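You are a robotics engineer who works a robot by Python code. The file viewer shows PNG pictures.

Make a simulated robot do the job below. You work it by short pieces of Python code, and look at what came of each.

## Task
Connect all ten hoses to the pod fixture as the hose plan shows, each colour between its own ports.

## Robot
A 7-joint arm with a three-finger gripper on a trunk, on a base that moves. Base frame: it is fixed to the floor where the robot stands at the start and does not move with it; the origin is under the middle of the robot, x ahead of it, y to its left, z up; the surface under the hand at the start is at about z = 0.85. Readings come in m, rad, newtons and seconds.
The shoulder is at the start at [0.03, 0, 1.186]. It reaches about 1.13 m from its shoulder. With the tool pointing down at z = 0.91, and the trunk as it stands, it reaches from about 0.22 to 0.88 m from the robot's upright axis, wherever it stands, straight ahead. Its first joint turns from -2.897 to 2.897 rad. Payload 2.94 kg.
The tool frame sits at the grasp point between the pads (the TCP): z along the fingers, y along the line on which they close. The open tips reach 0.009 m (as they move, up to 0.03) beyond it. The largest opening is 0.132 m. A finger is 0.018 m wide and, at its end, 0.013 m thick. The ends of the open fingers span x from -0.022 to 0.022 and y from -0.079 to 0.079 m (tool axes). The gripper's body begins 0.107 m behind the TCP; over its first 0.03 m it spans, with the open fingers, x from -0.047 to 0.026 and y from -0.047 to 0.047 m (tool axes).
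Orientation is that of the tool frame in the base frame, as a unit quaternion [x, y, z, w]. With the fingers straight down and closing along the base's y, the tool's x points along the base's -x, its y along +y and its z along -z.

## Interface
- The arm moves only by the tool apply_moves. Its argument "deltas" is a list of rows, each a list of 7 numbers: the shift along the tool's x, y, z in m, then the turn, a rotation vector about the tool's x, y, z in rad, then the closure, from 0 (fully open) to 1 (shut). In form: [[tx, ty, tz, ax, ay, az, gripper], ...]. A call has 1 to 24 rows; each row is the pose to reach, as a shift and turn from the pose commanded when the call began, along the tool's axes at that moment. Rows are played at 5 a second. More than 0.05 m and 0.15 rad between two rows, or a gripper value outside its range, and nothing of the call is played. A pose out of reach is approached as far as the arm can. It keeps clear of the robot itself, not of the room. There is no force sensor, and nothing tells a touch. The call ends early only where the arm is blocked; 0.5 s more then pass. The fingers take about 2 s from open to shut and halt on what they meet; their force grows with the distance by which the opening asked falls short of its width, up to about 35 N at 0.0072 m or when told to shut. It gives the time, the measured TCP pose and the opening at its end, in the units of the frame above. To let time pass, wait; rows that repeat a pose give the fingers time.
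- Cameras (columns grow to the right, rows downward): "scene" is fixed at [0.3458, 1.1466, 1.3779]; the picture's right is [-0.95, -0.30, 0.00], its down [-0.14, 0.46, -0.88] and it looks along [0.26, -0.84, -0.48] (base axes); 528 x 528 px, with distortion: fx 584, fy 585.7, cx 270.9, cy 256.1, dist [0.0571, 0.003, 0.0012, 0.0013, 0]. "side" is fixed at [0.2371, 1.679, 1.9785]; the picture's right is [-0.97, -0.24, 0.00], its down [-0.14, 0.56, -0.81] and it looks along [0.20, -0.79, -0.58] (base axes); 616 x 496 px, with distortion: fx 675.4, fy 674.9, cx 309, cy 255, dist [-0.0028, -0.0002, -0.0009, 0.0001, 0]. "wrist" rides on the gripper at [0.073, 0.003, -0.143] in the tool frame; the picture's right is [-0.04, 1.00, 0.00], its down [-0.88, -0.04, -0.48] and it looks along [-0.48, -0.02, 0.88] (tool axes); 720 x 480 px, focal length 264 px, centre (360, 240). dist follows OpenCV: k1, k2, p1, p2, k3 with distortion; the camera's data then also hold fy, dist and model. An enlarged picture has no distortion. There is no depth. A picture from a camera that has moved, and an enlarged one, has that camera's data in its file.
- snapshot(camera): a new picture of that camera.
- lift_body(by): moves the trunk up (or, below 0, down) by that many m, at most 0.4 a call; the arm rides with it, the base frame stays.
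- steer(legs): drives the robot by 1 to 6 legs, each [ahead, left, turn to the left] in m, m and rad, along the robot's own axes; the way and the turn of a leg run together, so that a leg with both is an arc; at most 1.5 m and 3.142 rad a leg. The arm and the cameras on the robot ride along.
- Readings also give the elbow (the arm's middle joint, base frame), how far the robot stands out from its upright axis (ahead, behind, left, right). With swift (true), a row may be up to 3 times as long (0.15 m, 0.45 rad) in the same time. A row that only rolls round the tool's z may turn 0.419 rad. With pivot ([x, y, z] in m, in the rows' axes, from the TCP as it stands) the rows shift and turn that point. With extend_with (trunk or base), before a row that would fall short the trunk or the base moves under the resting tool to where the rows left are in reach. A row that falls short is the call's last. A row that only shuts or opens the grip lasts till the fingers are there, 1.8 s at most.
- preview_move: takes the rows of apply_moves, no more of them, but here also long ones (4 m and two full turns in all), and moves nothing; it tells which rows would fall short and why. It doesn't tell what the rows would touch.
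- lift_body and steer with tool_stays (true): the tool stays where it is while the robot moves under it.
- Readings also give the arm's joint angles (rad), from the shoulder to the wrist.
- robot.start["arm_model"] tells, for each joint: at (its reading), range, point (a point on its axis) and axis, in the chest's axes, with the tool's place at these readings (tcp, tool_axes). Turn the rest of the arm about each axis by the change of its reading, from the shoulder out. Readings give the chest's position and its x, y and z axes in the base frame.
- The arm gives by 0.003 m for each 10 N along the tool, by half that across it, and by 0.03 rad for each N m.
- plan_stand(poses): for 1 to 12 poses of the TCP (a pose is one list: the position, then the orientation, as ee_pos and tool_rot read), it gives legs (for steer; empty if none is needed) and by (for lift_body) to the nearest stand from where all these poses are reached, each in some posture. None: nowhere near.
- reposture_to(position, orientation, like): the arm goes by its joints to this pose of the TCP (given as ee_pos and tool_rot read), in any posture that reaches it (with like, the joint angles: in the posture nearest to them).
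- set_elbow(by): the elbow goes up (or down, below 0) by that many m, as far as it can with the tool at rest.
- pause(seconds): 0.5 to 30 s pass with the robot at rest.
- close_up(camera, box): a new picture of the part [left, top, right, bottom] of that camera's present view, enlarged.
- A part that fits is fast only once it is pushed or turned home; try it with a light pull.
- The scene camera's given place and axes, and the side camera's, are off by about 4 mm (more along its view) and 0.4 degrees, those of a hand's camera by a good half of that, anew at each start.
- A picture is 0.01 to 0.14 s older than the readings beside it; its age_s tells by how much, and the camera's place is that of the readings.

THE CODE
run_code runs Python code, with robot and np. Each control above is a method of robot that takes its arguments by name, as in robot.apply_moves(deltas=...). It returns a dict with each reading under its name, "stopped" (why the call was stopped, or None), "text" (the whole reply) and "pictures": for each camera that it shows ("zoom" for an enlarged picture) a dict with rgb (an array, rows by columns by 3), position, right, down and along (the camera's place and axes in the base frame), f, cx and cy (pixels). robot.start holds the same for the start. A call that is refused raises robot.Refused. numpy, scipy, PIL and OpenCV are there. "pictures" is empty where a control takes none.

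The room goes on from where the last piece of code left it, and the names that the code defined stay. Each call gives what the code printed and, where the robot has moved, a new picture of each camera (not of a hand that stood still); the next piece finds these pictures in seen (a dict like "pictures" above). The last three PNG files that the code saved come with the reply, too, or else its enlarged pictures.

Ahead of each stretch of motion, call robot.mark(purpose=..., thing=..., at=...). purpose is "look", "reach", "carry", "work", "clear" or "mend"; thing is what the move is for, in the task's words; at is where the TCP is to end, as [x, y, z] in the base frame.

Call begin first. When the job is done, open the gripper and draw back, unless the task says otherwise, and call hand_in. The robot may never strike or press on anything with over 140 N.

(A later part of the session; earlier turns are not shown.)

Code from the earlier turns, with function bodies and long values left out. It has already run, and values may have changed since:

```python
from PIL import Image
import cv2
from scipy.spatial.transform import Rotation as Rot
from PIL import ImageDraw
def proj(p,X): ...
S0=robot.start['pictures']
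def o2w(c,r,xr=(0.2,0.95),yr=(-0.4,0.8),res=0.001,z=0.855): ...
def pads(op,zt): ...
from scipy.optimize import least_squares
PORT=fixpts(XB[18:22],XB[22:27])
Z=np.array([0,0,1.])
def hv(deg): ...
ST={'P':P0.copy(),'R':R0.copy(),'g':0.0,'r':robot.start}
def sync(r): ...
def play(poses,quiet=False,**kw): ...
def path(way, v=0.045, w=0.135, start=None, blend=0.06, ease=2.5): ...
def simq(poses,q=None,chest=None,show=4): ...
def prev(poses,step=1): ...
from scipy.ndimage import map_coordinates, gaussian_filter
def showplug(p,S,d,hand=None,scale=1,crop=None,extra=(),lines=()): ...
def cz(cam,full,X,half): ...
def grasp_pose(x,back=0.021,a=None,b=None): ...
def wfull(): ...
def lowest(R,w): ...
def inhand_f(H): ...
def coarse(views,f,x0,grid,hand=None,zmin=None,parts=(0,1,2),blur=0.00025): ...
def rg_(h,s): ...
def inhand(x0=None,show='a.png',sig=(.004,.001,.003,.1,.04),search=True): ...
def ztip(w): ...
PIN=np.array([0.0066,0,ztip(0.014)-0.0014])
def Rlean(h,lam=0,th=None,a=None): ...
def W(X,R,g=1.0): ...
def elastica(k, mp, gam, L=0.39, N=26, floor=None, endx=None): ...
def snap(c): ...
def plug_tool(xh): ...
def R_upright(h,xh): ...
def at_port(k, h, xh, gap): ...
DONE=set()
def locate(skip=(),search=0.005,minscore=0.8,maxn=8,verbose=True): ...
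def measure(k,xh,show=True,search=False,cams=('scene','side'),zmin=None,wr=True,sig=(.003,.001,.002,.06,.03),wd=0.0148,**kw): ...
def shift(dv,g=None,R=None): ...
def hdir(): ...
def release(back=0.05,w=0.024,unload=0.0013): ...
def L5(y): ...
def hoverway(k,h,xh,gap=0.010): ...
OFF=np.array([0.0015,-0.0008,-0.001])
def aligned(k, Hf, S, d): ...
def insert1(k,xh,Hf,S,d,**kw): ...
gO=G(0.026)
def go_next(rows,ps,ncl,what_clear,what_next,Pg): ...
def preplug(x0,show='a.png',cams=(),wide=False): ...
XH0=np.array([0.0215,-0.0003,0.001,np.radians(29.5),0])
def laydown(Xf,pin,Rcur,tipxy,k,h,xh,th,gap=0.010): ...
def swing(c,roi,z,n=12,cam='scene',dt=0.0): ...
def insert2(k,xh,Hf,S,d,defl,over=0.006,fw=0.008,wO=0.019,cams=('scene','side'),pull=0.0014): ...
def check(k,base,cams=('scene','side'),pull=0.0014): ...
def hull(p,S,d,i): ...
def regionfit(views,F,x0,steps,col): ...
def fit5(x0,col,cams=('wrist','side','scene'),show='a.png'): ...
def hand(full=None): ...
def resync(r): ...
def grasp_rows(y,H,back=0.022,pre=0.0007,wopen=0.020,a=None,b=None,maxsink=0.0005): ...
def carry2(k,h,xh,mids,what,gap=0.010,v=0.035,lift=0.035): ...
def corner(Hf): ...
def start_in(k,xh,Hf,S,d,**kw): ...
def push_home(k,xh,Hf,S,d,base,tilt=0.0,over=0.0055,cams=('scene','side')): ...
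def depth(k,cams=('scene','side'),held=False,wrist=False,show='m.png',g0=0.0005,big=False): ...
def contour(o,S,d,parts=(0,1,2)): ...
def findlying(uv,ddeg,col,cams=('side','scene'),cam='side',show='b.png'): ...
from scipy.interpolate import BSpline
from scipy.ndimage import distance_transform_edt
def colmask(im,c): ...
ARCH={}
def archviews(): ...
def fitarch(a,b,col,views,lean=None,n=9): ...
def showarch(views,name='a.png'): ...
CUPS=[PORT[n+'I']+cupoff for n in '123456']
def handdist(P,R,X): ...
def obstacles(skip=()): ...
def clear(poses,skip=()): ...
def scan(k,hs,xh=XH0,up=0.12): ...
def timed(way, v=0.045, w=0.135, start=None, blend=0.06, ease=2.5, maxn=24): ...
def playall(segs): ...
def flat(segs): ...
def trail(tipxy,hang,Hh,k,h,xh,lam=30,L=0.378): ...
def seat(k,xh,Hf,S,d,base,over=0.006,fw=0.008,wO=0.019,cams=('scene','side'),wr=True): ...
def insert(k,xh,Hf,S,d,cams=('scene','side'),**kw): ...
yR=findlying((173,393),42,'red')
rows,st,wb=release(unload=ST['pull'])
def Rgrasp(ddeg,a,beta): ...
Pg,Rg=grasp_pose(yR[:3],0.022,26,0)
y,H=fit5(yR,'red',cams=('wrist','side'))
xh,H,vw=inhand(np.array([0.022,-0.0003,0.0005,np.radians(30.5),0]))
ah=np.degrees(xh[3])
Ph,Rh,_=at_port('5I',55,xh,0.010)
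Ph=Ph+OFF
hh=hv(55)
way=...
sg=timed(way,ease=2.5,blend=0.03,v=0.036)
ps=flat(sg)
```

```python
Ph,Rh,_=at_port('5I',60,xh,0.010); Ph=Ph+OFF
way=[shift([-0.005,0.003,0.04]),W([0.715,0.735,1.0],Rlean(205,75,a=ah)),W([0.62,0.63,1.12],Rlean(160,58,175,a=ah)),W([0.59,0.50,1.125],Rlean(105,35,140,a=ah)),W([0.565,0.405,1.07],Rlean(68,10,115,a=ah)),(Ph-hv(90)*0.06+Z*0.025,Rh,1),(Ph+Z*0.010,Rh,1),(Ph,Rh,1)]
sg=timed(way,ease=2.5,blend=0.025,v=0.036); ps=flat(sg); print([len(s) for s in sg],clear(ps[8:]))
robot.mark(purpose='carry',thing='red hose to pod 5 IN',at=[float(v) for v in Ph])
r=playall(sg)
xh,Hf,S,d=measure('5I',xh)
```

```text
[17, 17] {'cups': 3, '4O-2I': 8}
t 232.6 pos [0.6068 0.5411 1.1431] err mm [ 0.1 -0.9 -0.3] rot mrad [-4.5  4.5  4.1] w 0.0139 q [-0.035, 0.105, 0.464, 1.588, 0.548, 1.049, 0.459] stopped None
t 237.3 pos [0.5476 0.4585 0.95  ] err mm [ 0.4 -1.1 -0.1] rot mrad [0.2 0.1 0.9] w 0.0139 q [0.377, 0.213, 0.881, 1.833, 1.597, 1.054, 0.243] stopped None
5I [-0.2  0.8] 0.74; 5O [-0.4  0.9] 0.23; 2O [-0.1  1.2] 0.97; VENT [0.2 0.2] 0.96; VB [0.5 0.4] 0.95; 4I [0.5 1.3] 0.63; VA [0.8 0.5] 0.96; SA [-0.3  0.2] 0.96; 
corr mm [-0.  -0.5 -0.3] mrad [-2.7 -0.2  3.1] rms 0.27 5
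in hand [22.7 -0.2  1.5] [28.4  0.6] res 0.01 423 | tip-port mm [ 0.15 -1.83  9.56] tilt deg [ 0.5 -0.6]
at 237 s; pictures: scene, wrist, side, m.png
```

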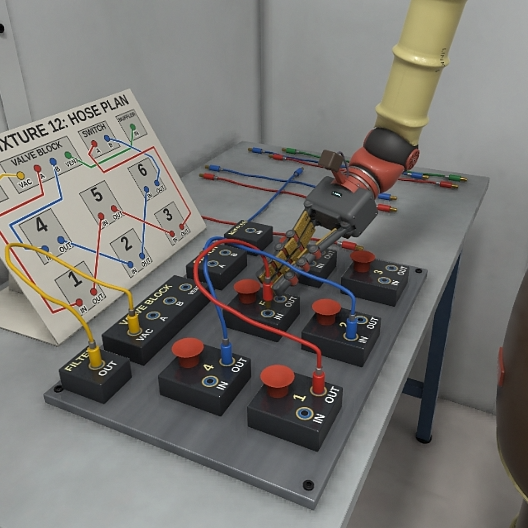

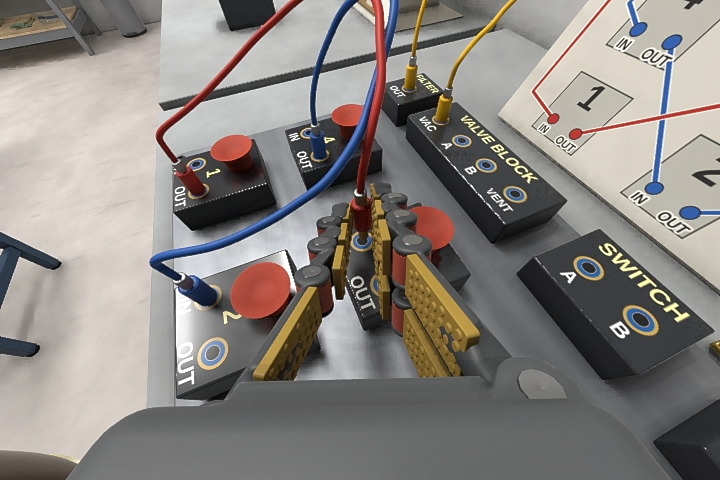

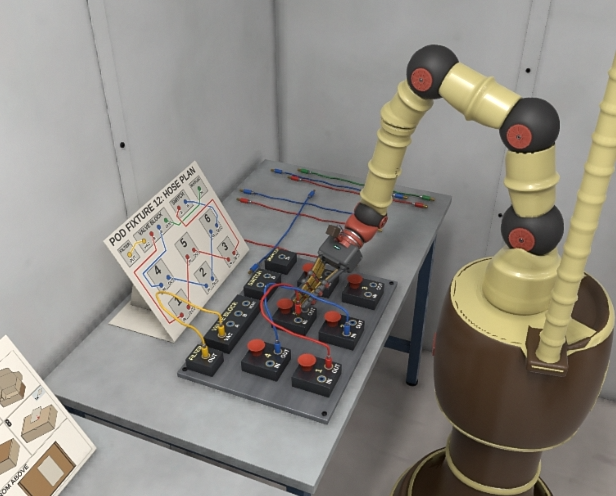

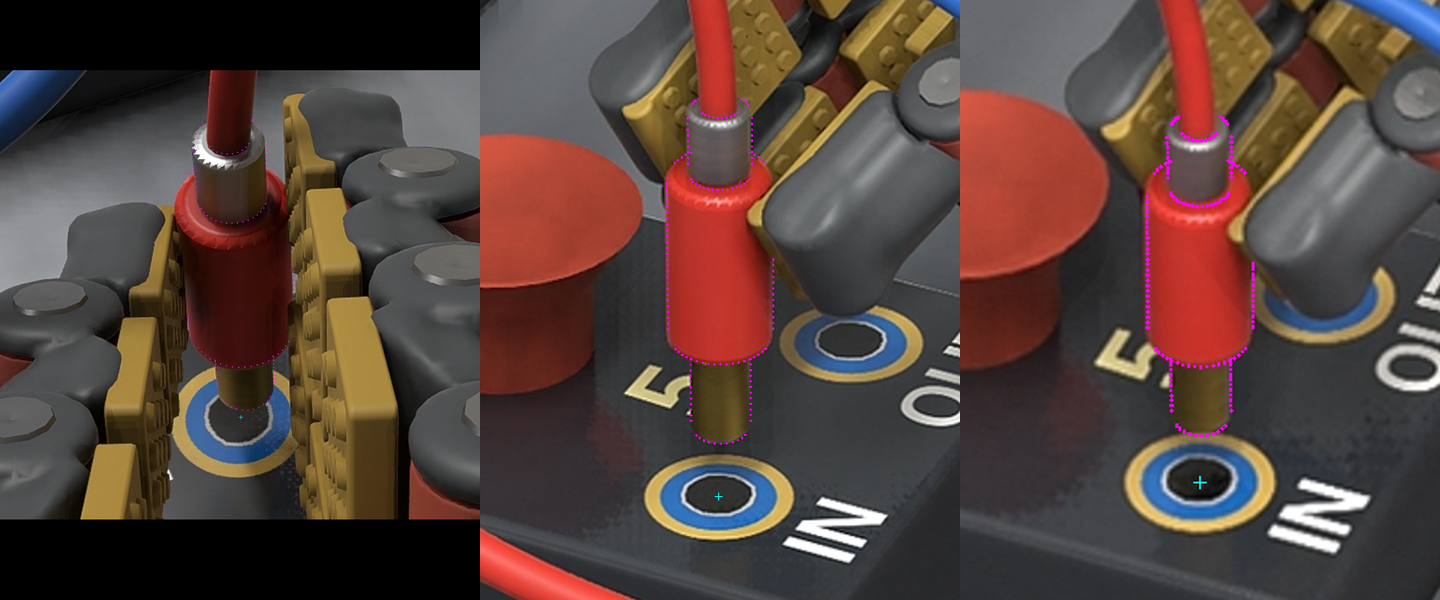

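```python
insert('5I',xh,Hf,S,d)
```

```text
t 238.6 pos [0.5479 0.4587 0.9355] err mm [ 0.6 -2.3  0.6] rot mrad [ 1.6 -1.1  1.7] w 0.0139 q [0.377, 0.251, 0.897, 1.805, 1.611, 1.066, 0.222] stopped None

corr mm [0.7 0.7 0. ] mrad [-1.6 -0.4  1. ] rms 0.19 5
in hand [22.5 -0.1  1.4] [28.1  0.8] res 0.01 355 | tip-port mm [ 0.04 -0.1  -4.49] tilt deg [ 0.2 -0.1]
corner minus shoulder mm -3.9

corr mm [ 0.3 -0.1  0.1] mrad [-3.1  0.4  2. ] rms 0.24 5
in hand [22.5 -0.1  1.2] [28.   0.8] res 0.01 331 | tip-port mm [ 0.1  -0.11 -8.94] tilt deg [ 0.2 -0.1]
stage 1: arm gives 2.0 mm, corner 1.9 mm
t 242.8 pos [0.5525 0.4669 0.9299] err mm [ 1.2 -1.   4. ] rot mrad [13.3 -9.   3.7] w 0.0139 q [0.358, 0.272, 0.904, 1.782, 1.632, 1.075, 0.215] stopped None

corr mm [0.2 0.3 0.6] mrad [-1.5 -0.1  3. ] rms 0.24 5
5I shoulder gap mm 0.59 at [ 0.1 -0.1] tilt [-0.4  1.3] res 0.02 165
pressed: arm gives 4.7 mm, finger corner 1.6 mm
t 243.4 pos [0.5527 0.4672 0.9301] err mm [ 1.4 -0.7 -2.1] rot mrad [ 5.4 -2.1  1.4] w 0.0139 q [0.358, 0.262, 0.904, 1.791, 1.632, 1.066, 0.218] stopped None

corr mm [0.2 0.8 0.7] mrad [-0.8 -0.2  2.8] rms 0.24 5
5I shoulder gap mm -0.10 at [ 0. -0.] tilt [-0.9  0.7] res 0.01 171
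pulled: arm gives 1.4 mm, hand rose 0.2 mm
at 243 s; pictures: scene, wrist, side, m.png
```

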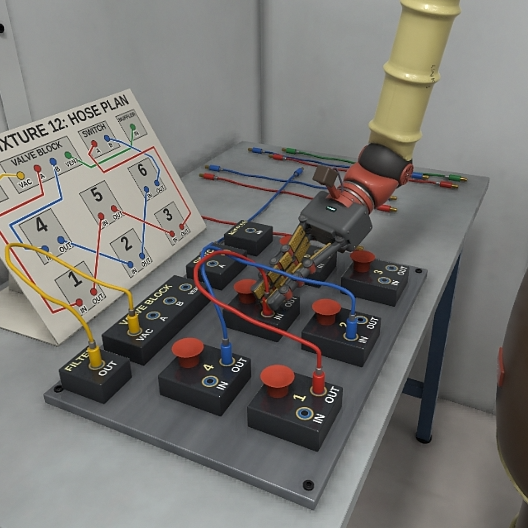

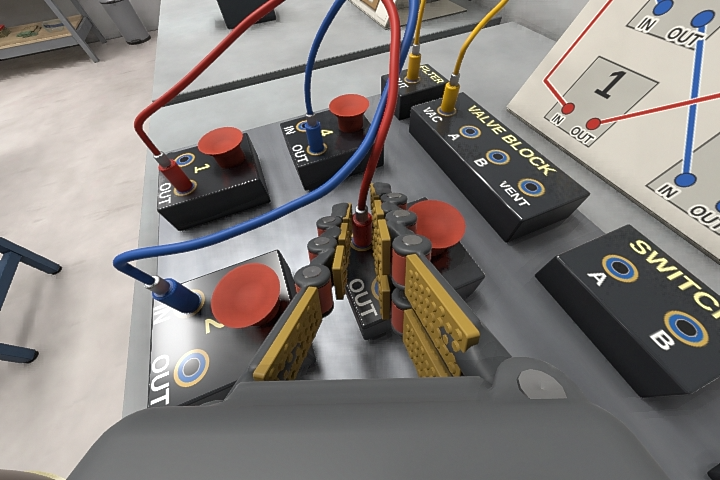

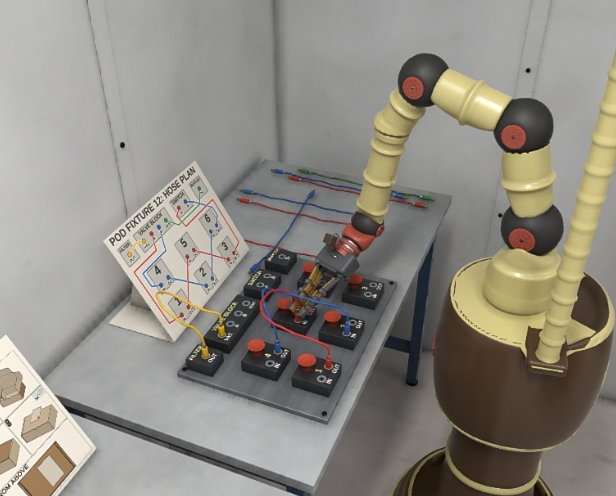

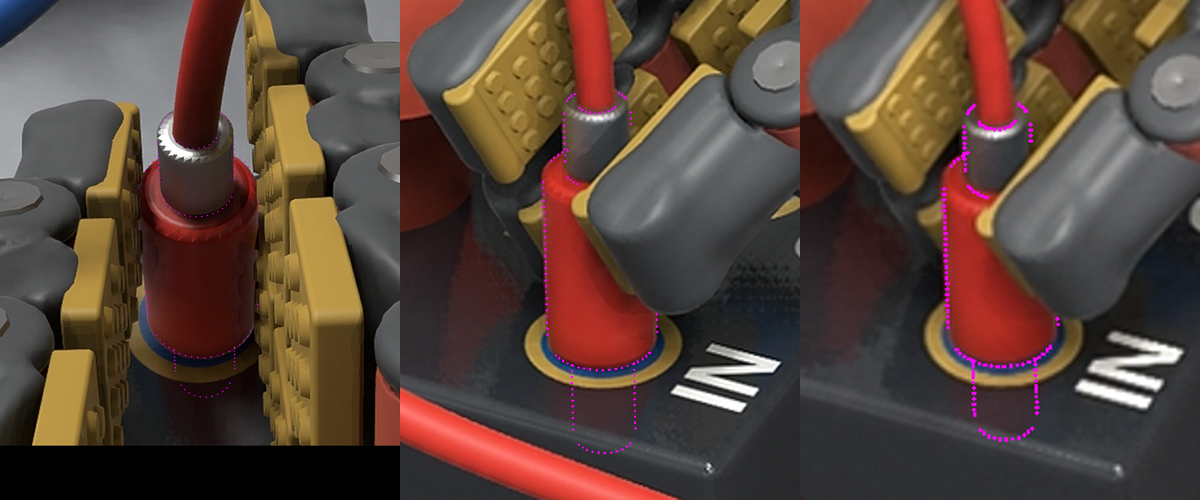

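```python
DONE.add('5I')
V_=archviews(); fitarch('4O','2I','blue',V_); fitarch('1O','5I','red',V_); fitarch('F','VAC','yellow',V_,lean=None); showarch(V_)
def topmap(name='b.png',extra=()):
    res=0.001; xr=(0.25,1.0); yr=(-0.35,0.92); I=Image.new('RGB',(int((yr[1]-yr[0])/res),int((xr[1]-xr[0])/res)),(60,60,60)); D=ImageDraw.Draw(I)
    px=lambda X:((yr[1]-X[1])/res,(xr[1]-X[0])/res)
    for x in np.arange(0.3,1.0,0.1): D.line([px((x,yr[0])),px((x,yr[1]))],fill=(90,90,90)); D.text(px((x,yr[1])),'%.1f'%x)
    for y in np.arange(-0.3,0.91,0.1): D.line([px((xr[0],y)),px((xr[1],y))],fill=(90,90,90)); D.text(px((xr[1],y)),'%.1f'%y)
    D.line([px(p) for p in((1.08,0.795),(0.42,0.895),(0.24,-0.28),(0.905,-0.38))],fill=(200,200,200)); D.line([px(p) for p in((0.80,0.685),(0.43,0.74),(0.35,0.22),(0.72,0.165),(0.80,0.685))],fill=(150,150,200)); D.line([px((0.845,0.585)),px((0.785,0.17))],fill=(255,255,200),width=3)
    for c in CUPS: u,v=px(c); D.ellipse([u-18,v-18,u+18,v+18],outline=(255,100,60))
    for k,X in PORT.items(): u,v=px(X); D.ellipse([u-7,v-7,u+7,v+7],outline=(255,255,255),fill=(255,255,255) if k in DONE else None); D.text((u-8,v+8),k)
    for k,P in list(ARCH.items())+list(extra):
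        D.line([px(p) for p in P],fill=(0,255,255),width=3)
        for p in P[6:-3:8]: D.text(px(p),'%.2f'%p[2],fill=(255,255,0))
    I.save(name)
topmap()
scan('VA',range(30,111,15)); scan('VB',range(30,111,15)); scan('4I',range(-120,-9,15)); scan('1I',range(-90,1,15))
```

```text
4O 2I cost 94 top [0.6254 0.5445 1.0183] mid [0.5893 0.493  0.9828]
1O 5I cost 115 top [0.5935 0.6188 1.0105] mid [0.607  0.6055 1.0091]
F VAC cost 65 top [0.8344 0.6459 1.0427] mid [0.8415 0.6295 1.0395]
VA 30 seat {'4O-2I': 0, '1O-5I': 6, 'plugVAC': 12, 'plug5I': 12, 'F-VAC': 17, 'cups': 18} | from above {'4O-2I': 0, '1O-5I': 6, 'plugVAC': 12, 'plug5I': 12, 'F-VAC': 17, 'cups': 18}
VA 45 seat {'4O-2I': 8, 'plugVAC': 18, 'cups': 19, 'F-VAC': 24, '1O-5I': 28, 'plug5I': 34} | from above {'4O-2I': 7, 'plugVAC': 18, 'cups': 19, 'F-VAC': 24, '1O-5I': 28, 'plug5I': 34}
VA 60 seat {'plugVAC': 23, 'cups': 25, 'F-VAC': 29, '4O-2I': 33} | from above {'plugVAC': 23, 'cups': 25, '4O-2I': 27, 'F-VAC': 29}
VA 75 seat {'plugVAC': 26, 'F-VAC': 32, 'cups': 35} | from above {'plugVAC': 26, 'F-VAC': 32, 'cups': 35}
VA 90 seat {'plugVAC': 26, 'F-VAC': 32} | from above {'plugVAC': 26, 'F-VAC': 32}
VA 105 seat {'plugVAC': 23, 'F-VAC': 29} | from above {'plugVAC': 23, 'F-VAC': 26}
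VB 30 seat {'4O-2I': 12, 'cups': 16, '1O-5I': 25, 'plug5I': 27} | from above {'4O-2I': 12, 'cups': 16, '1O-5I': 25, 'plug5I': 27}
VB 45 seat {'cups': 12, '4O-2I': 35} | from above {'cups': 12, '4O-2I': 32}
VB 60 seat {'cups': 17} | from above {'cups': 17}
VB 75 seat {'cups': 36} | from above {'cups': 36}
VB 90 seat {} | from above {}
VB 105 seat {} | from above {}
4I -120 seat {'cups': 4, 'plug4O': 23, '4O-2I': 29} | from above {'cups': 4, '1O-5I': 5, 'plug4O': 23, '4O-2I': 28}
4I -105 seat {'cups': 6, 'plug4O': 26, '4O-2I': 32} | from above {'1O-5I': 5, 'cups': 6, 'plug4O': 26, '4O-2I': 32}
4I -90 seat {'cups': 11, 'plug4O': 26, '4O-2I': 32} | from above {'1O-5I': 1, 'cups': 11, 'plug4O': 26, '4O-2I': 32}
4I -75 seat {'cups': 17, 'plug4O': 23, '4O-2I': 29} | from above {'1O-5I': 0, 'cups': 17, 'plug4O': 23, '4O-2I': 29}
4I -60 seat {'plug4O': 17, 'cups': 21, '4O-2I': 23, '1O-5I': 37} | from above {'1O-5I': 0, 'plug4O': 17, 'cups': 21, '4O-2I': 23}
4I -45 seat {'plug4O': 10, 'cups': 12, '4O-2I': 16, '1O-5I': 25} | from above {'1O-5I': 0, 'plug4O': 10, 'cups': 12, '4O-2I': 16}
4I -30 seat {'cups': 4, 'plug4O': 8, '1O-5I': 10, '4O-2I': 13, 'plug1O': 34} | from above {'1O-5I': 0, 'cups': 4, 'plug4O': 8, '4O-2I': 13, 'plug1O': 34}
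4I -15 seat {'1O-5I': 0, 'cups': 0, 'plug4O': 8, '4O-2I': 14, 'plug1O': 16} | from above {'1O-5I': 0, 'cups': 0, 'plug4O': 8, '4O-2I': 14, 'plug1O': 16}
1I -90 seat {'cups': 11, 'plug1O': 26, '1O-5I': 32} | from above {'cups': 11, '1O-5I': 24, 'plug1O': 26}
1I -75 seat {'cups': 17, 'plug1O': 23, '1O-5I': 29} | from above {'cups': 17, 'plug1O': 23, '1O-5I': 29}
1I -60 seat {'plug1O': 17, 'cups': 21, '1O-5I': 23} | from above {'plug1O': 17, 'cups': 21, '1O-5I': 23}
1I -45 seat {'plug1O': 10, '1O-5I': 16, 'cups': 24} | from above {'plug1O': 10, '1O-5I': 16, 'cups': 24}
1I -30 seat {'plug1O': 8, '1O-5I': 13, 'cups': 25} | from above {'plug1O': 8, '1O-5I': 13, 'cups': 25}
1I -15 seat {'plug1O': 8, '1O-5I': 14, 'cups': 23} | from above {'plug1O': 8, '1O-5I': 11, 'cups': 23}
1I 0 seat {'plug1O': 9, '1O-5I': 14, 'cups': 17} | from above {'plug1O': 9, '1O-5I': 11, 'cups': 17}
at 243 s; pictures: a.png, b.png
```

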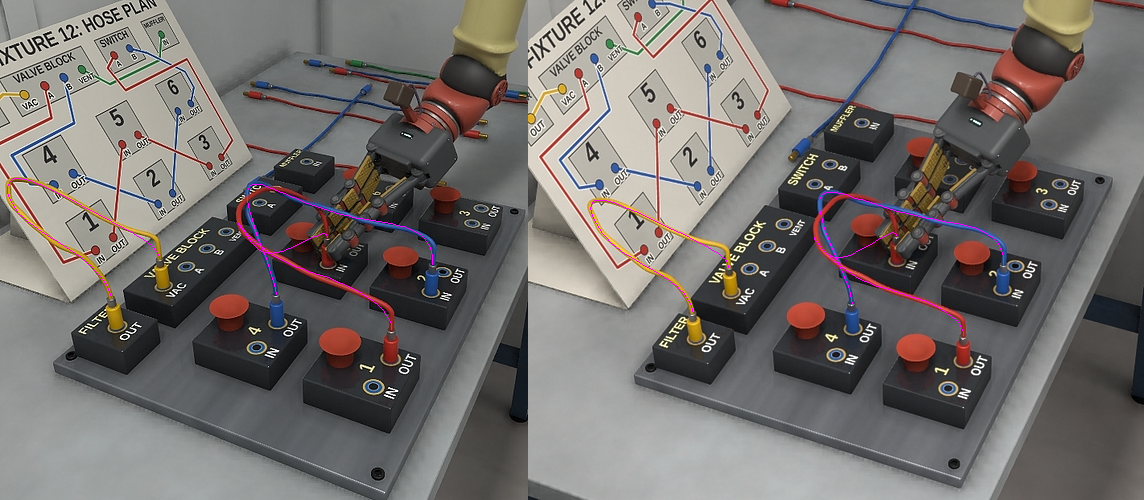

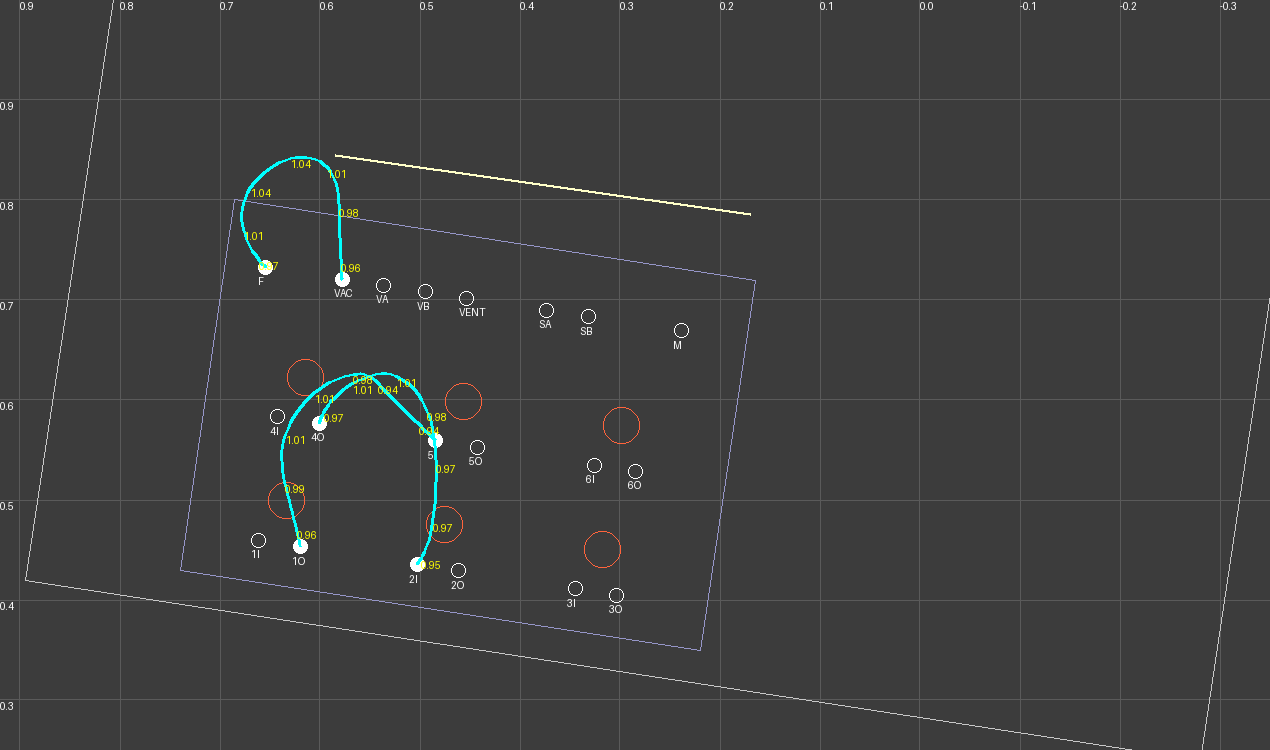

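```python
yR=findlying(proj(S0['side'],o2w(996,608))[0],172,'red')
Pg,Rg=grasp_pose(yR[:3],0.022)
rows,st,wb=release(unload=ST['pull'],back=0.06)
way=[W([0.51,0.33,1.03],Rlean(55,10),gO),W([0.42,0.03,1.04],Rlean(20,60),gO),(Pg-0.12*Rg[:,2],Rg,gO),(Pg-0.04*Rg[:,2],Rg,gO)]
ps=path([wb]+way,start=st,blend=0.04,v=0.047); print(len(ps),clear(ps[3:],skip=('1O-5I',))); simq(ps); prev(ps)
```

```text
plug [ 0.3379 -0.1901] 175.0 table dz -0.2 mm, incline 2.6 deg res 0.01 360
22 {}
0 [0.5473 0.461  0.9356] [0.37 0.26 0.9  1.8  1.62 1.06 0.23] 
4 [0.5014 0.3303 1.0274] [0.65 0.05 0.7  1.96 1.21 1.   0.52] 
8 [0.4601 0.1864 1.0522] [0.78 0.03 0.48 1.97 0.72 0.81 1.15] 
12 [0.4184 0.0433 1.0644] [0.81 0.16 0.34 1.85 0.07 0.8  1.9 ] 
16 [ 0.4155 -0.095   1.0135] [ 0.8   0.52  0.29  1.49 -0.4   1.01  2.54] 
20 [ 0.38   -0.1777  0.9235] [ 0.86  0.81  0.29  1.25 -0.58  1.12  2.78] 
21 [ 0.3752 -0.1792  0.9157] [ 0.87  0.82  0.29  1.25 -0.59  1.1   2.78] 
every row is in reach
at 243 s; pictures: scene, wrist, side, b.png
```

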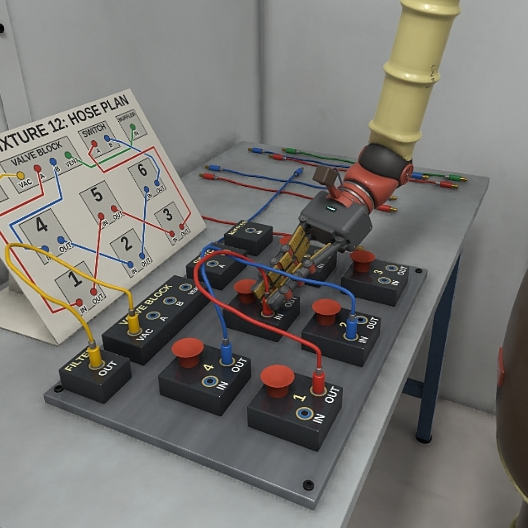

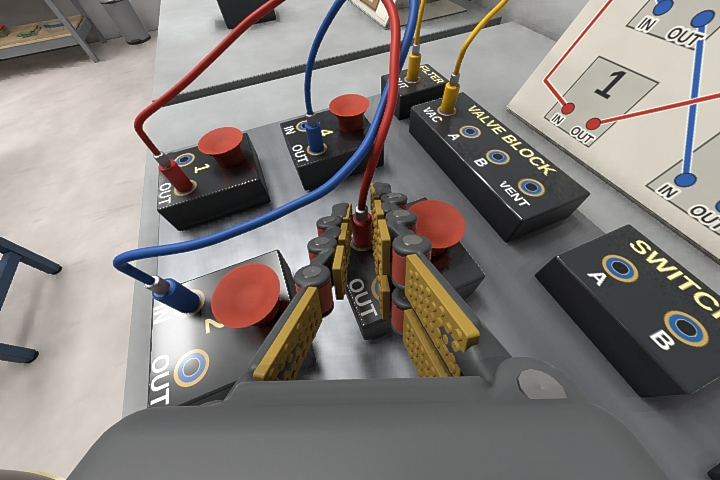

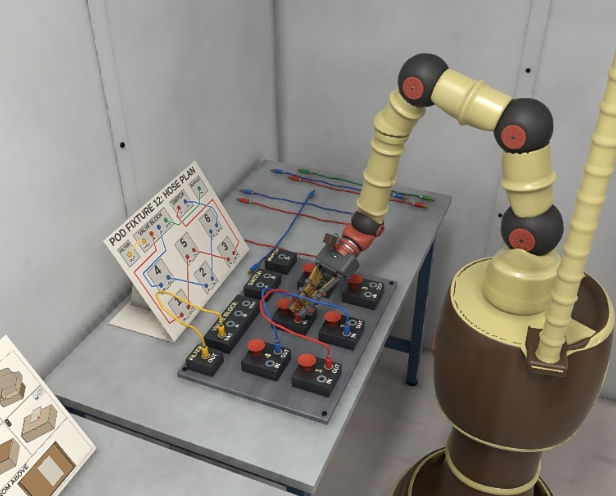

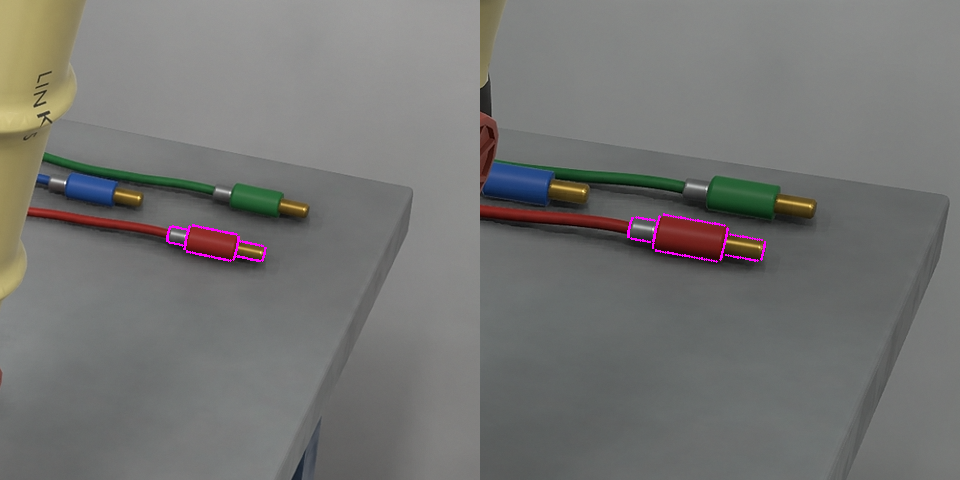

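```python
rows,st,wb=release(unload=ST['pull'],back=0.06,w=0.020)
ps=path([wb]+way,start=st,blend=0.04,v=0.047)
r=go_next(rows,ps,4,'red plug in pod 5 IN','red hose, first plug',Pg)
y,H=fit5(yR,'red',cams=('wrist','side'))
V_=archviews()
```

```text
t 246.0 pos [0.5102 0.3663 1.0012] err mm [-0.8 -1.2 -0.2] rot mrad [1.8 3.4 1.3] w 0.0253 q [0.592, 0.098, 0.764, 1.934, 1.316, 1.03, 0.417] stopped None
t 250.6 pos [ 0.375  -0.1786  0.9145] err mm [-0.2  0.6 -1.2] rot mrad [-1.3  0.7  0.2] w 0.0259 q [0.873, 0.784, 0.333, 1.246, -0.592, 1.098, 2.782] stopped None
plug [ 0.3359 -0.1894] 170.2 table dz 0.8 mm, incline 0.1 deg res 0.06 158
at 251 s; pictures: scene, wrist, side, a.png
```

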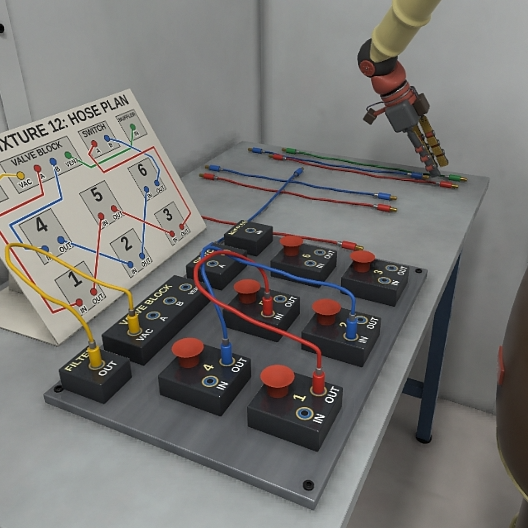

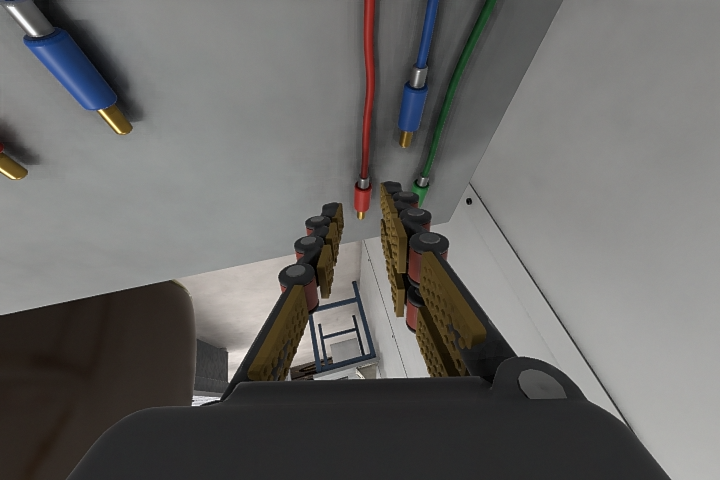

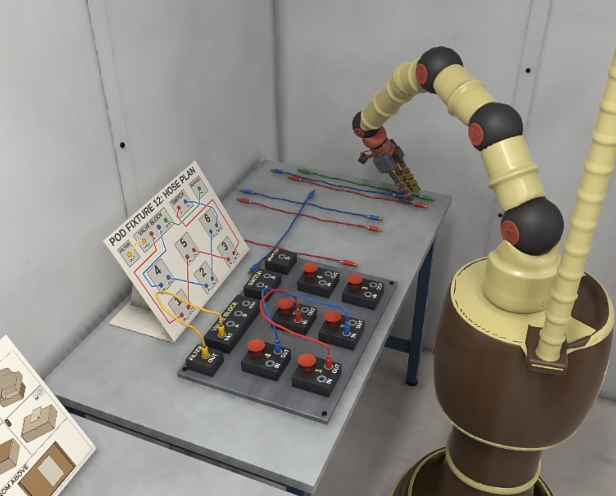

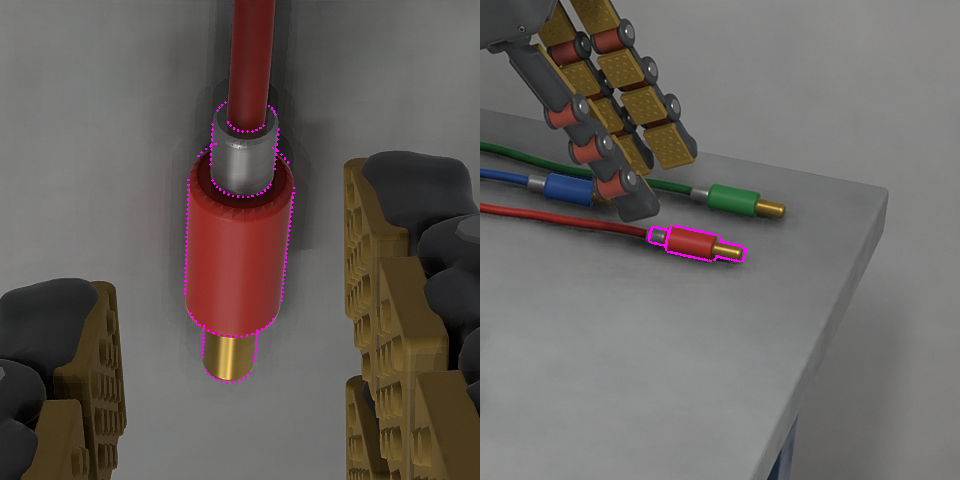

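```python
r=play(grasp_rows(y,H,back=0.0225))
xh,H,vw=inhand(XH0)
s1=timed([shift([0.008,0,0.04]),W([0.44,-0.20,1.04],Rlean(-5,72)),W([0.485,-0.20,1.20],Rlean(0,50,-9)),W([0.485,-0.17,1.29],Rlean(5,40,-5)),W([0.49,-0.02,1.42],Rlean(25,35,15))],ease=4,blend=0.04,v=0.04)
s2=timed([W([0.52,0.35,1.46],Rlean(65,30,70)),W([0.53,0.66,1.43],Rlean(78,30,110)),W([0.54,0.755,1.28],Rlean(78,30,125))],start=s1[-1][-1],ease=5.5,blend=0.09,v=0.047)
print([len(s) for s in s1+s2]); simq(flat(s1+s2),show=4); prev(s1[0])
```

```text
room -1.0 sink -1.0 up 1.4
t 252.2 pos [ 0.358  -0.1885  0.8838] err mm [ 1.9 -1.5  0.5] rot mrad [1.5 6.9 1.5] w 0.0138 q [0.906, 0.846, 0.339, 1.199, -0.576, 1.107, 2.826] stopped None
in hand mm [23.34 -0.32  2.63] deg [29.8 -0.4] res 0.061 128 sd [0.8 0.  0.7 6.  2.1]
[21, 24]
0 [ 0.357 -0.187  0.888] [ 0.9   0.85  0.34  1.19 -0.57  1.11  2.83] 
4 [ 0.3982 -0.1929  0.9887] [ 0.92  0.75  0.25  1.19 -0.38  1.18  2.58] 
8 [ 0.4529 -0.2009  1.1299] [ 0.99  0.68  0.13  1.09 -0.01  1.32  2.24] 
12 [ 0.4714 -0.1845  1.2777] [1.07 0.56 0.05 1.07 0.31 1.43 2.04] 
16 [ 0.4731 -0.0857  1.3896] [1.04 0.38 0.02 1.15 0.42 1.57 1.87] 
20 [ 0.4751 -0.0286  1.4404] [ 1.    0.32 -0.01  1.17  0.45  1.67  1.81] 
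24 [0.4818 0.0377 1.4475] [0.93 0.21 0.01 1.28 0.47 1.65 1.73] 
28 [0.4993 0.2117 1.4661] [0.68 0.01 0.03 1.48 0.51 1.63 1.6 ] 
32 [0.5137 0.3943 1.4727] [ 0.31 -0.13  0.04  1.6   0.54  1.51  1.6 ] 
36 [0.5202 0.5774 1.4536] [-0.12 -0.19  0.07  1.71  0.52  1.2   1.73] 
40 [0.5279 0.6996 1.352 ] [-0.39 -0.2   0.2   1.86  0.59  0.76  1.67] 
44 [0.5312 0.7347 1.295 ] [-0.46 -0.18  0.28  1.91  0.71  0.57  1.54] 
every row is in reach
at 252 s; pictures: scene, wrist, side, a.png
```

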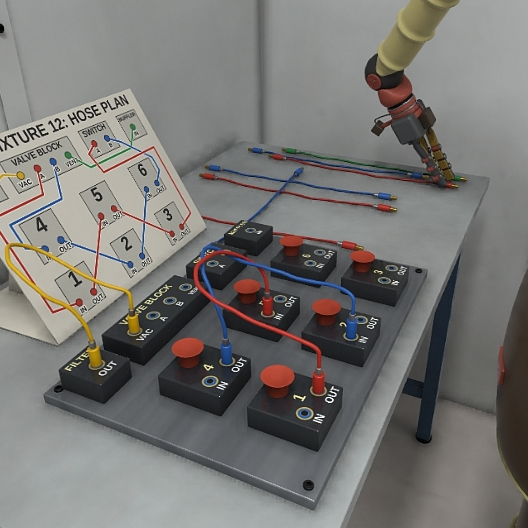

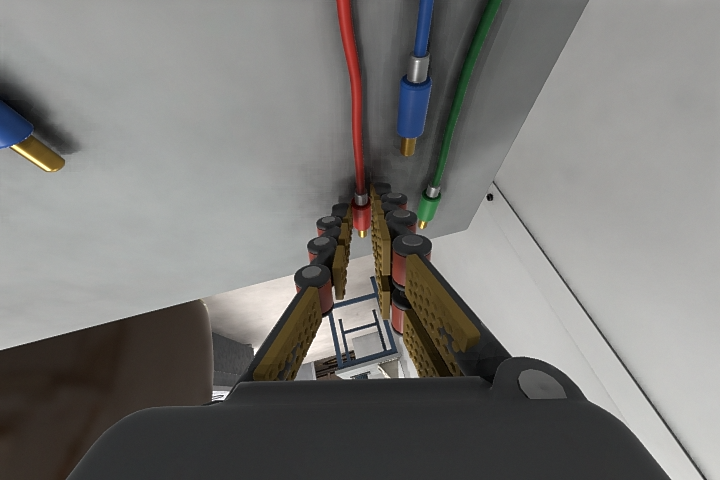

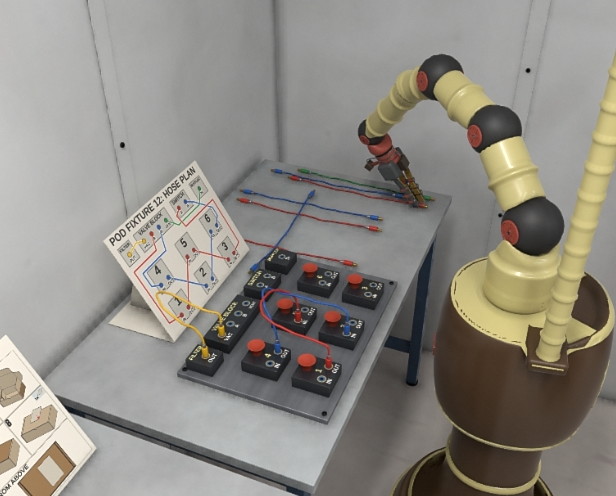

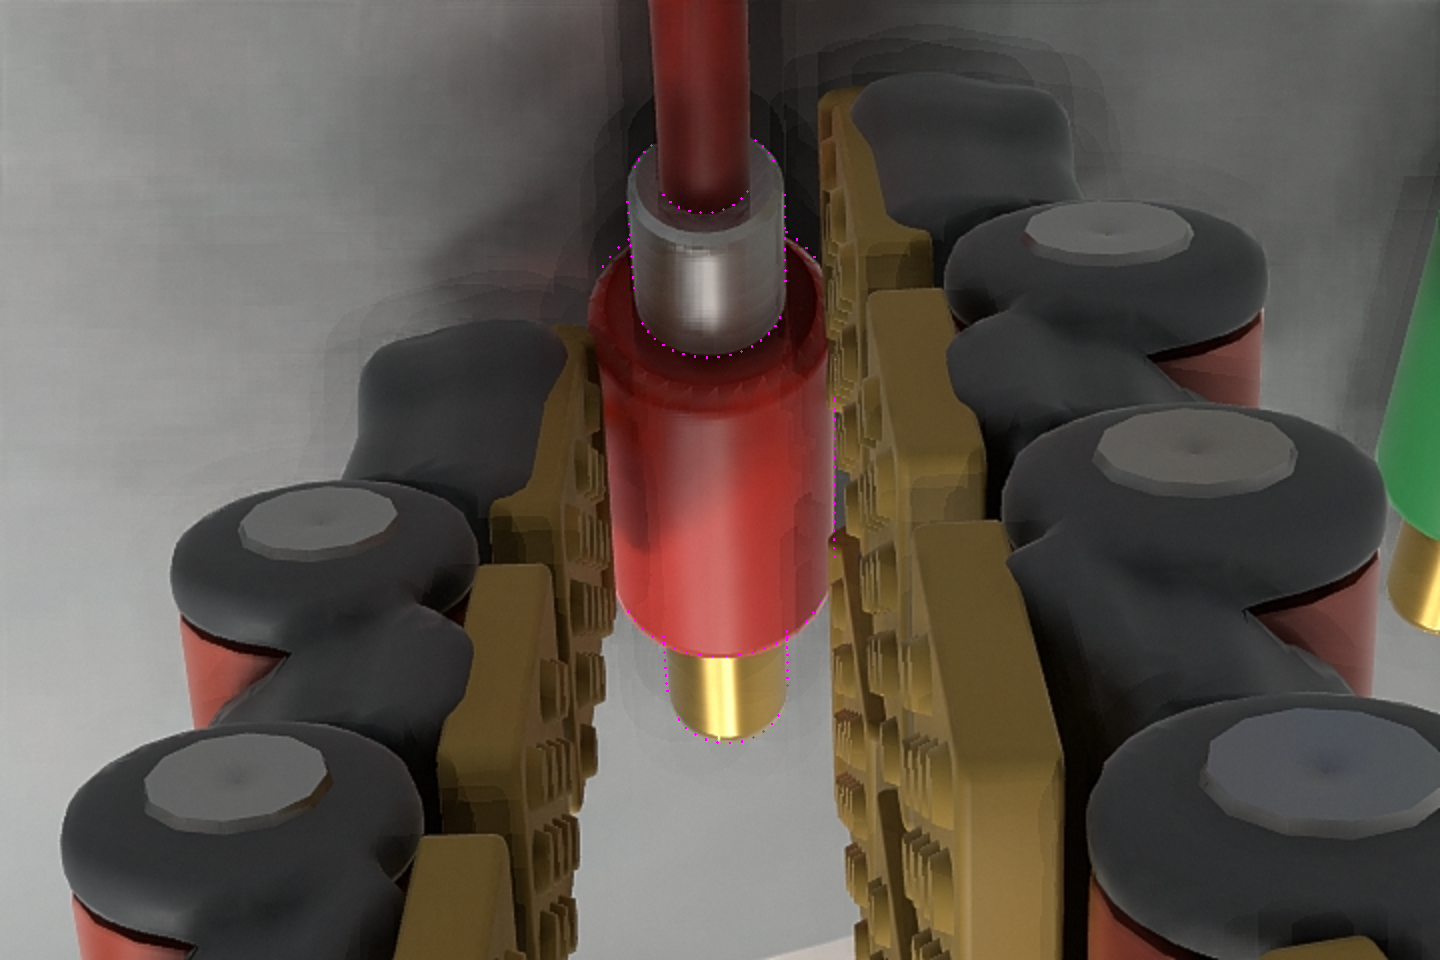

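```python
f,H=wfull(); S,d=inhand_f(H)(xh); L=[l@H[1].T+H[0] for l in pads(0.014,0.0285)]
ims=[np.array(showplug(cz(c,robot.snapshot(camera=c)['pictures'][c],S-0.015*d,22),S,d,lines=L))[:496] for c in('scene','side')]
Image.fromarray(np.hstack(ims)).save('a.png'); print('lowest corner z',H[0][2]+lowest(H[1],0.014)-0.001,'plug axis z',(S-0.02*d)[2])
```

```text
lowest corner z 0.8520539134091105 plug axis z 0.8575848862657369
at 252 s; pictures: a.png
```

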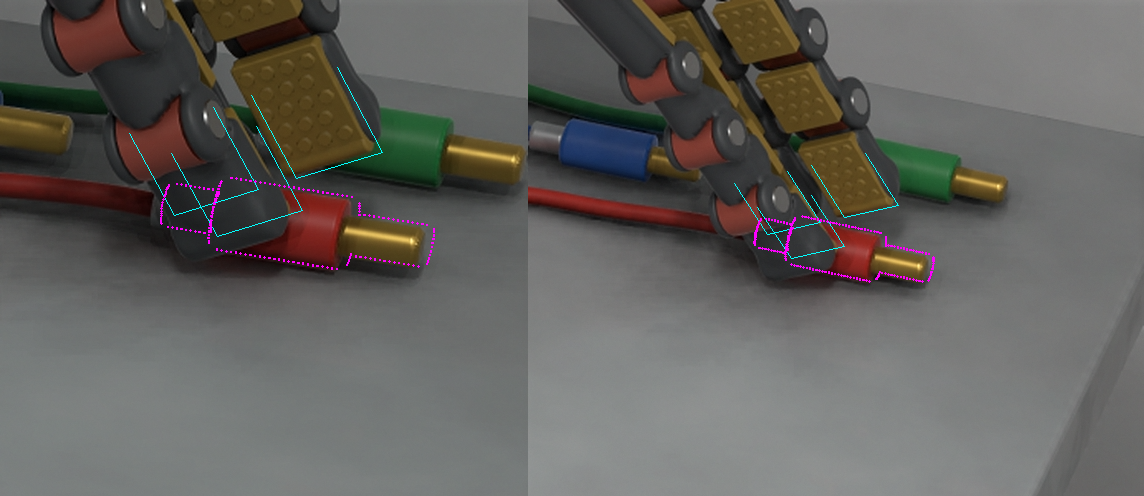

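```python
robot.mark(purpose='carry',thing='red hose to VALVE BLOCK A',at=[float(v) for v in at_port('VA',75,xh,0)[0]])
r=playall(s1)
xh2,H,vw=inhand(xh,show=None,search=False)
if abs(xh2[3]-xh[3])>0.06 or ST['r']['grip_width']<0.0132: raise RuntimeError('slipping')
r=playall(s2)
xh,H,vw=inhand(xh2,show=None,search=False)
```

```text
t 256.9 pos [ 0.4759 -0.0309  1.4398] err mm [ 0.8 -2.3 -0.6] rot mrad [ 2.1  1.4 -0.2] w 0.0138 q [1.004, 0.305, 0.019, 1.15, 0.457, 1.676, 1.803] stopped None
in hand mm [24.66 -0.34  3.62] deg [29.1 -0.4] res 0.061 131 sd [0.8 0.  0.7 6.1 2. ]
t 263.4 pos [0.5318 0.7337 1.2943] err mm [ 0.6 -1.  -0.7] rot mrad [-3.9 -0.7 -4.7] w 0.0138 q [-0.447, -0.236, 0.353, 1.878, 0.702, 0.588, 1.543] stopped None
in hand mm [24.74 -0.31  3.75] deg [28.6 -0.7] res 0.062 131 sd [0.8 0.  0.7 6.7 2.1]
at 264 s; pictures: scene, wrist, side, 1058_zoom.png, 1061_zoom.png
```

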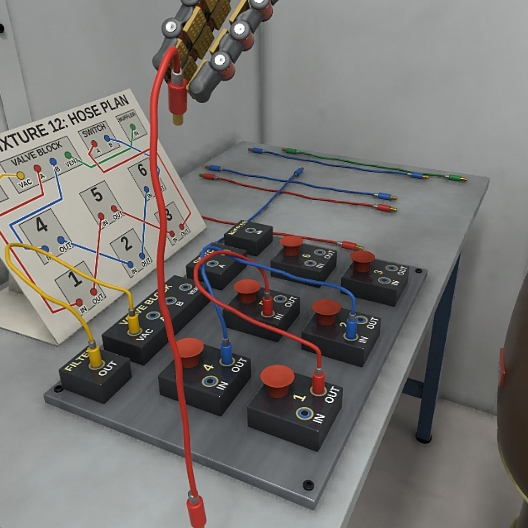

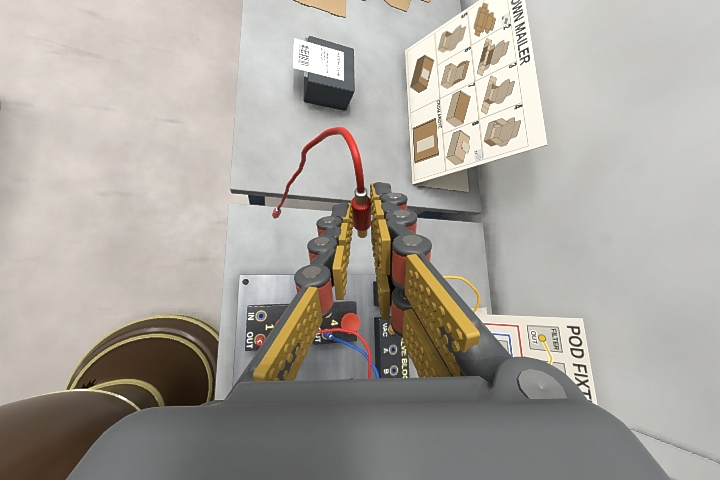

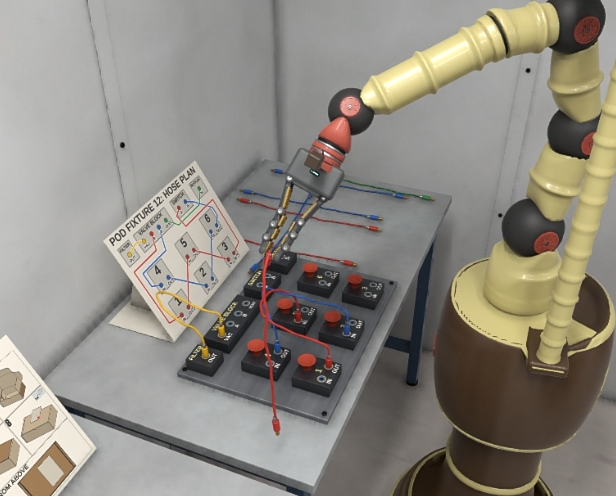

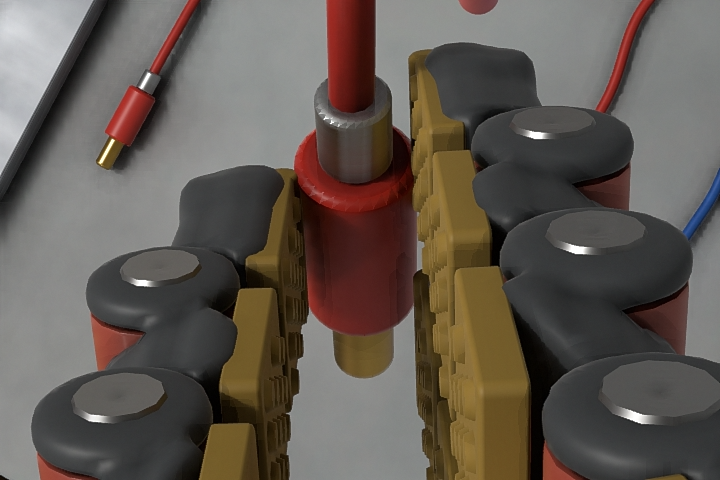

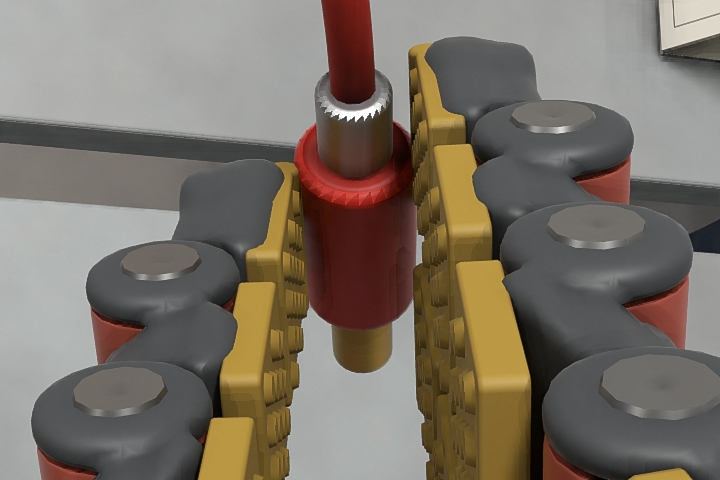

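```python
f,H=wfull(); pin=H[0]+H[1]@PIN; zb=pin[2]-0.343
o=swing('red',(245,400,310,460),zb,cam='side'); print(pin)
Pa=ARCH['1O-5I']; 
def fitarch_from(a,b,col,views,pts):
    A=PORT[a]+Z*0.0365; B=PORT[b]+Z*0.0365; n=9
    kn=np.r_[0,0,0,np.linspace(0,1,n-2),1,1,1]; t=np.linspace(0,1,60); M=BSpline.design_matrix(t,kn,3).toarray(); dts=[]
    for p in views:
        m=colmask(p['rgb'],col).astype(np.uint8); big=cv2.morphologyEx(m,cv2.MORPH_OPEN,np.ones((11,11),np.uint8)); m=(m>0)&(cv2.dilate(big,np.ones((3,3),np.uint8))==0)
        dts.append((distance_transform_edt(~m)-distance_transform_edt(m)).astype(np.float32))
    def ctrl(x): return np.r_[[A,A+Z*0.018],x.reshape(-1,3),[B+Z*0.018,B]]
    def res(x,cap):
        C=ctrl(x); P=M@C; seg=np.linalg.norm(np.diff(P,axis=0),axis=1); out=[(seg-0.39/59)/0.001,np.diff(C,2,axis=0).ravel()/0.03]
        for p,dt in zip(views,dts):
            uv=proj(p,P); dd=np.maximum(map_coordinates(dt,[uv[:,1]-.5,uv[:,0]-.5],order=1,mode='nearest')+2.0,0)/p['f']*np.linalg.norm(P-p['position'],axis=1)
            out.append(cap*np.tanh(dd/cap)/0.002)
        return np.concatenate(out)
    x=np.array(pts,float).ravel()
    for cap in(0.02,0.006): r=least_squares(res,x,args=(cap,),x_scale=0.01,diff_step=1e-4,max_nfev=40); x=r.x
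    P=M@ctrl(x); ARCH[a+'-'+b]=P; print(a,b,'cost %.0f'%r.cost,'top',P[P[:,2].argmax()],'xmax',P[P[:,0].argmax()])
fitarch_from('1O','5I','red',V_,[(.50,.635,.99),(.565,.635,1.01),(.625,.60,1.01),(.63,.53,1.02),(.585,.485,1.0)])
fitarch('4O','2I','blue',V_); showarch(V_,'b.png')
```

```text
[[0.528, 0.844], [0.528, 0.844], [0.528, 0.844], [0.528, 0.844], [0.528, 0.844], [0.528, 0.844], [0.528, 0.844], [0.528, 0.844], [0.528, 0.844], [0.528, 0.844], [0.528, 0.844], [0.528, 0.844]]
mean [0.5275 0.8439 0.9376] half range [0. 0. 0.]
[0.5381 0.7534 1.2806]
1O 5I cost 37 top [0.6184 0.5799 1.0165] xmax [0.6194 0.5669 1.016 ]
4O 2I cost 169 top [0.5971 0.5415 1.0086] mid [0.5301 0.493  0.973 ]
at 267 s; pictures: a.png, b.png
```

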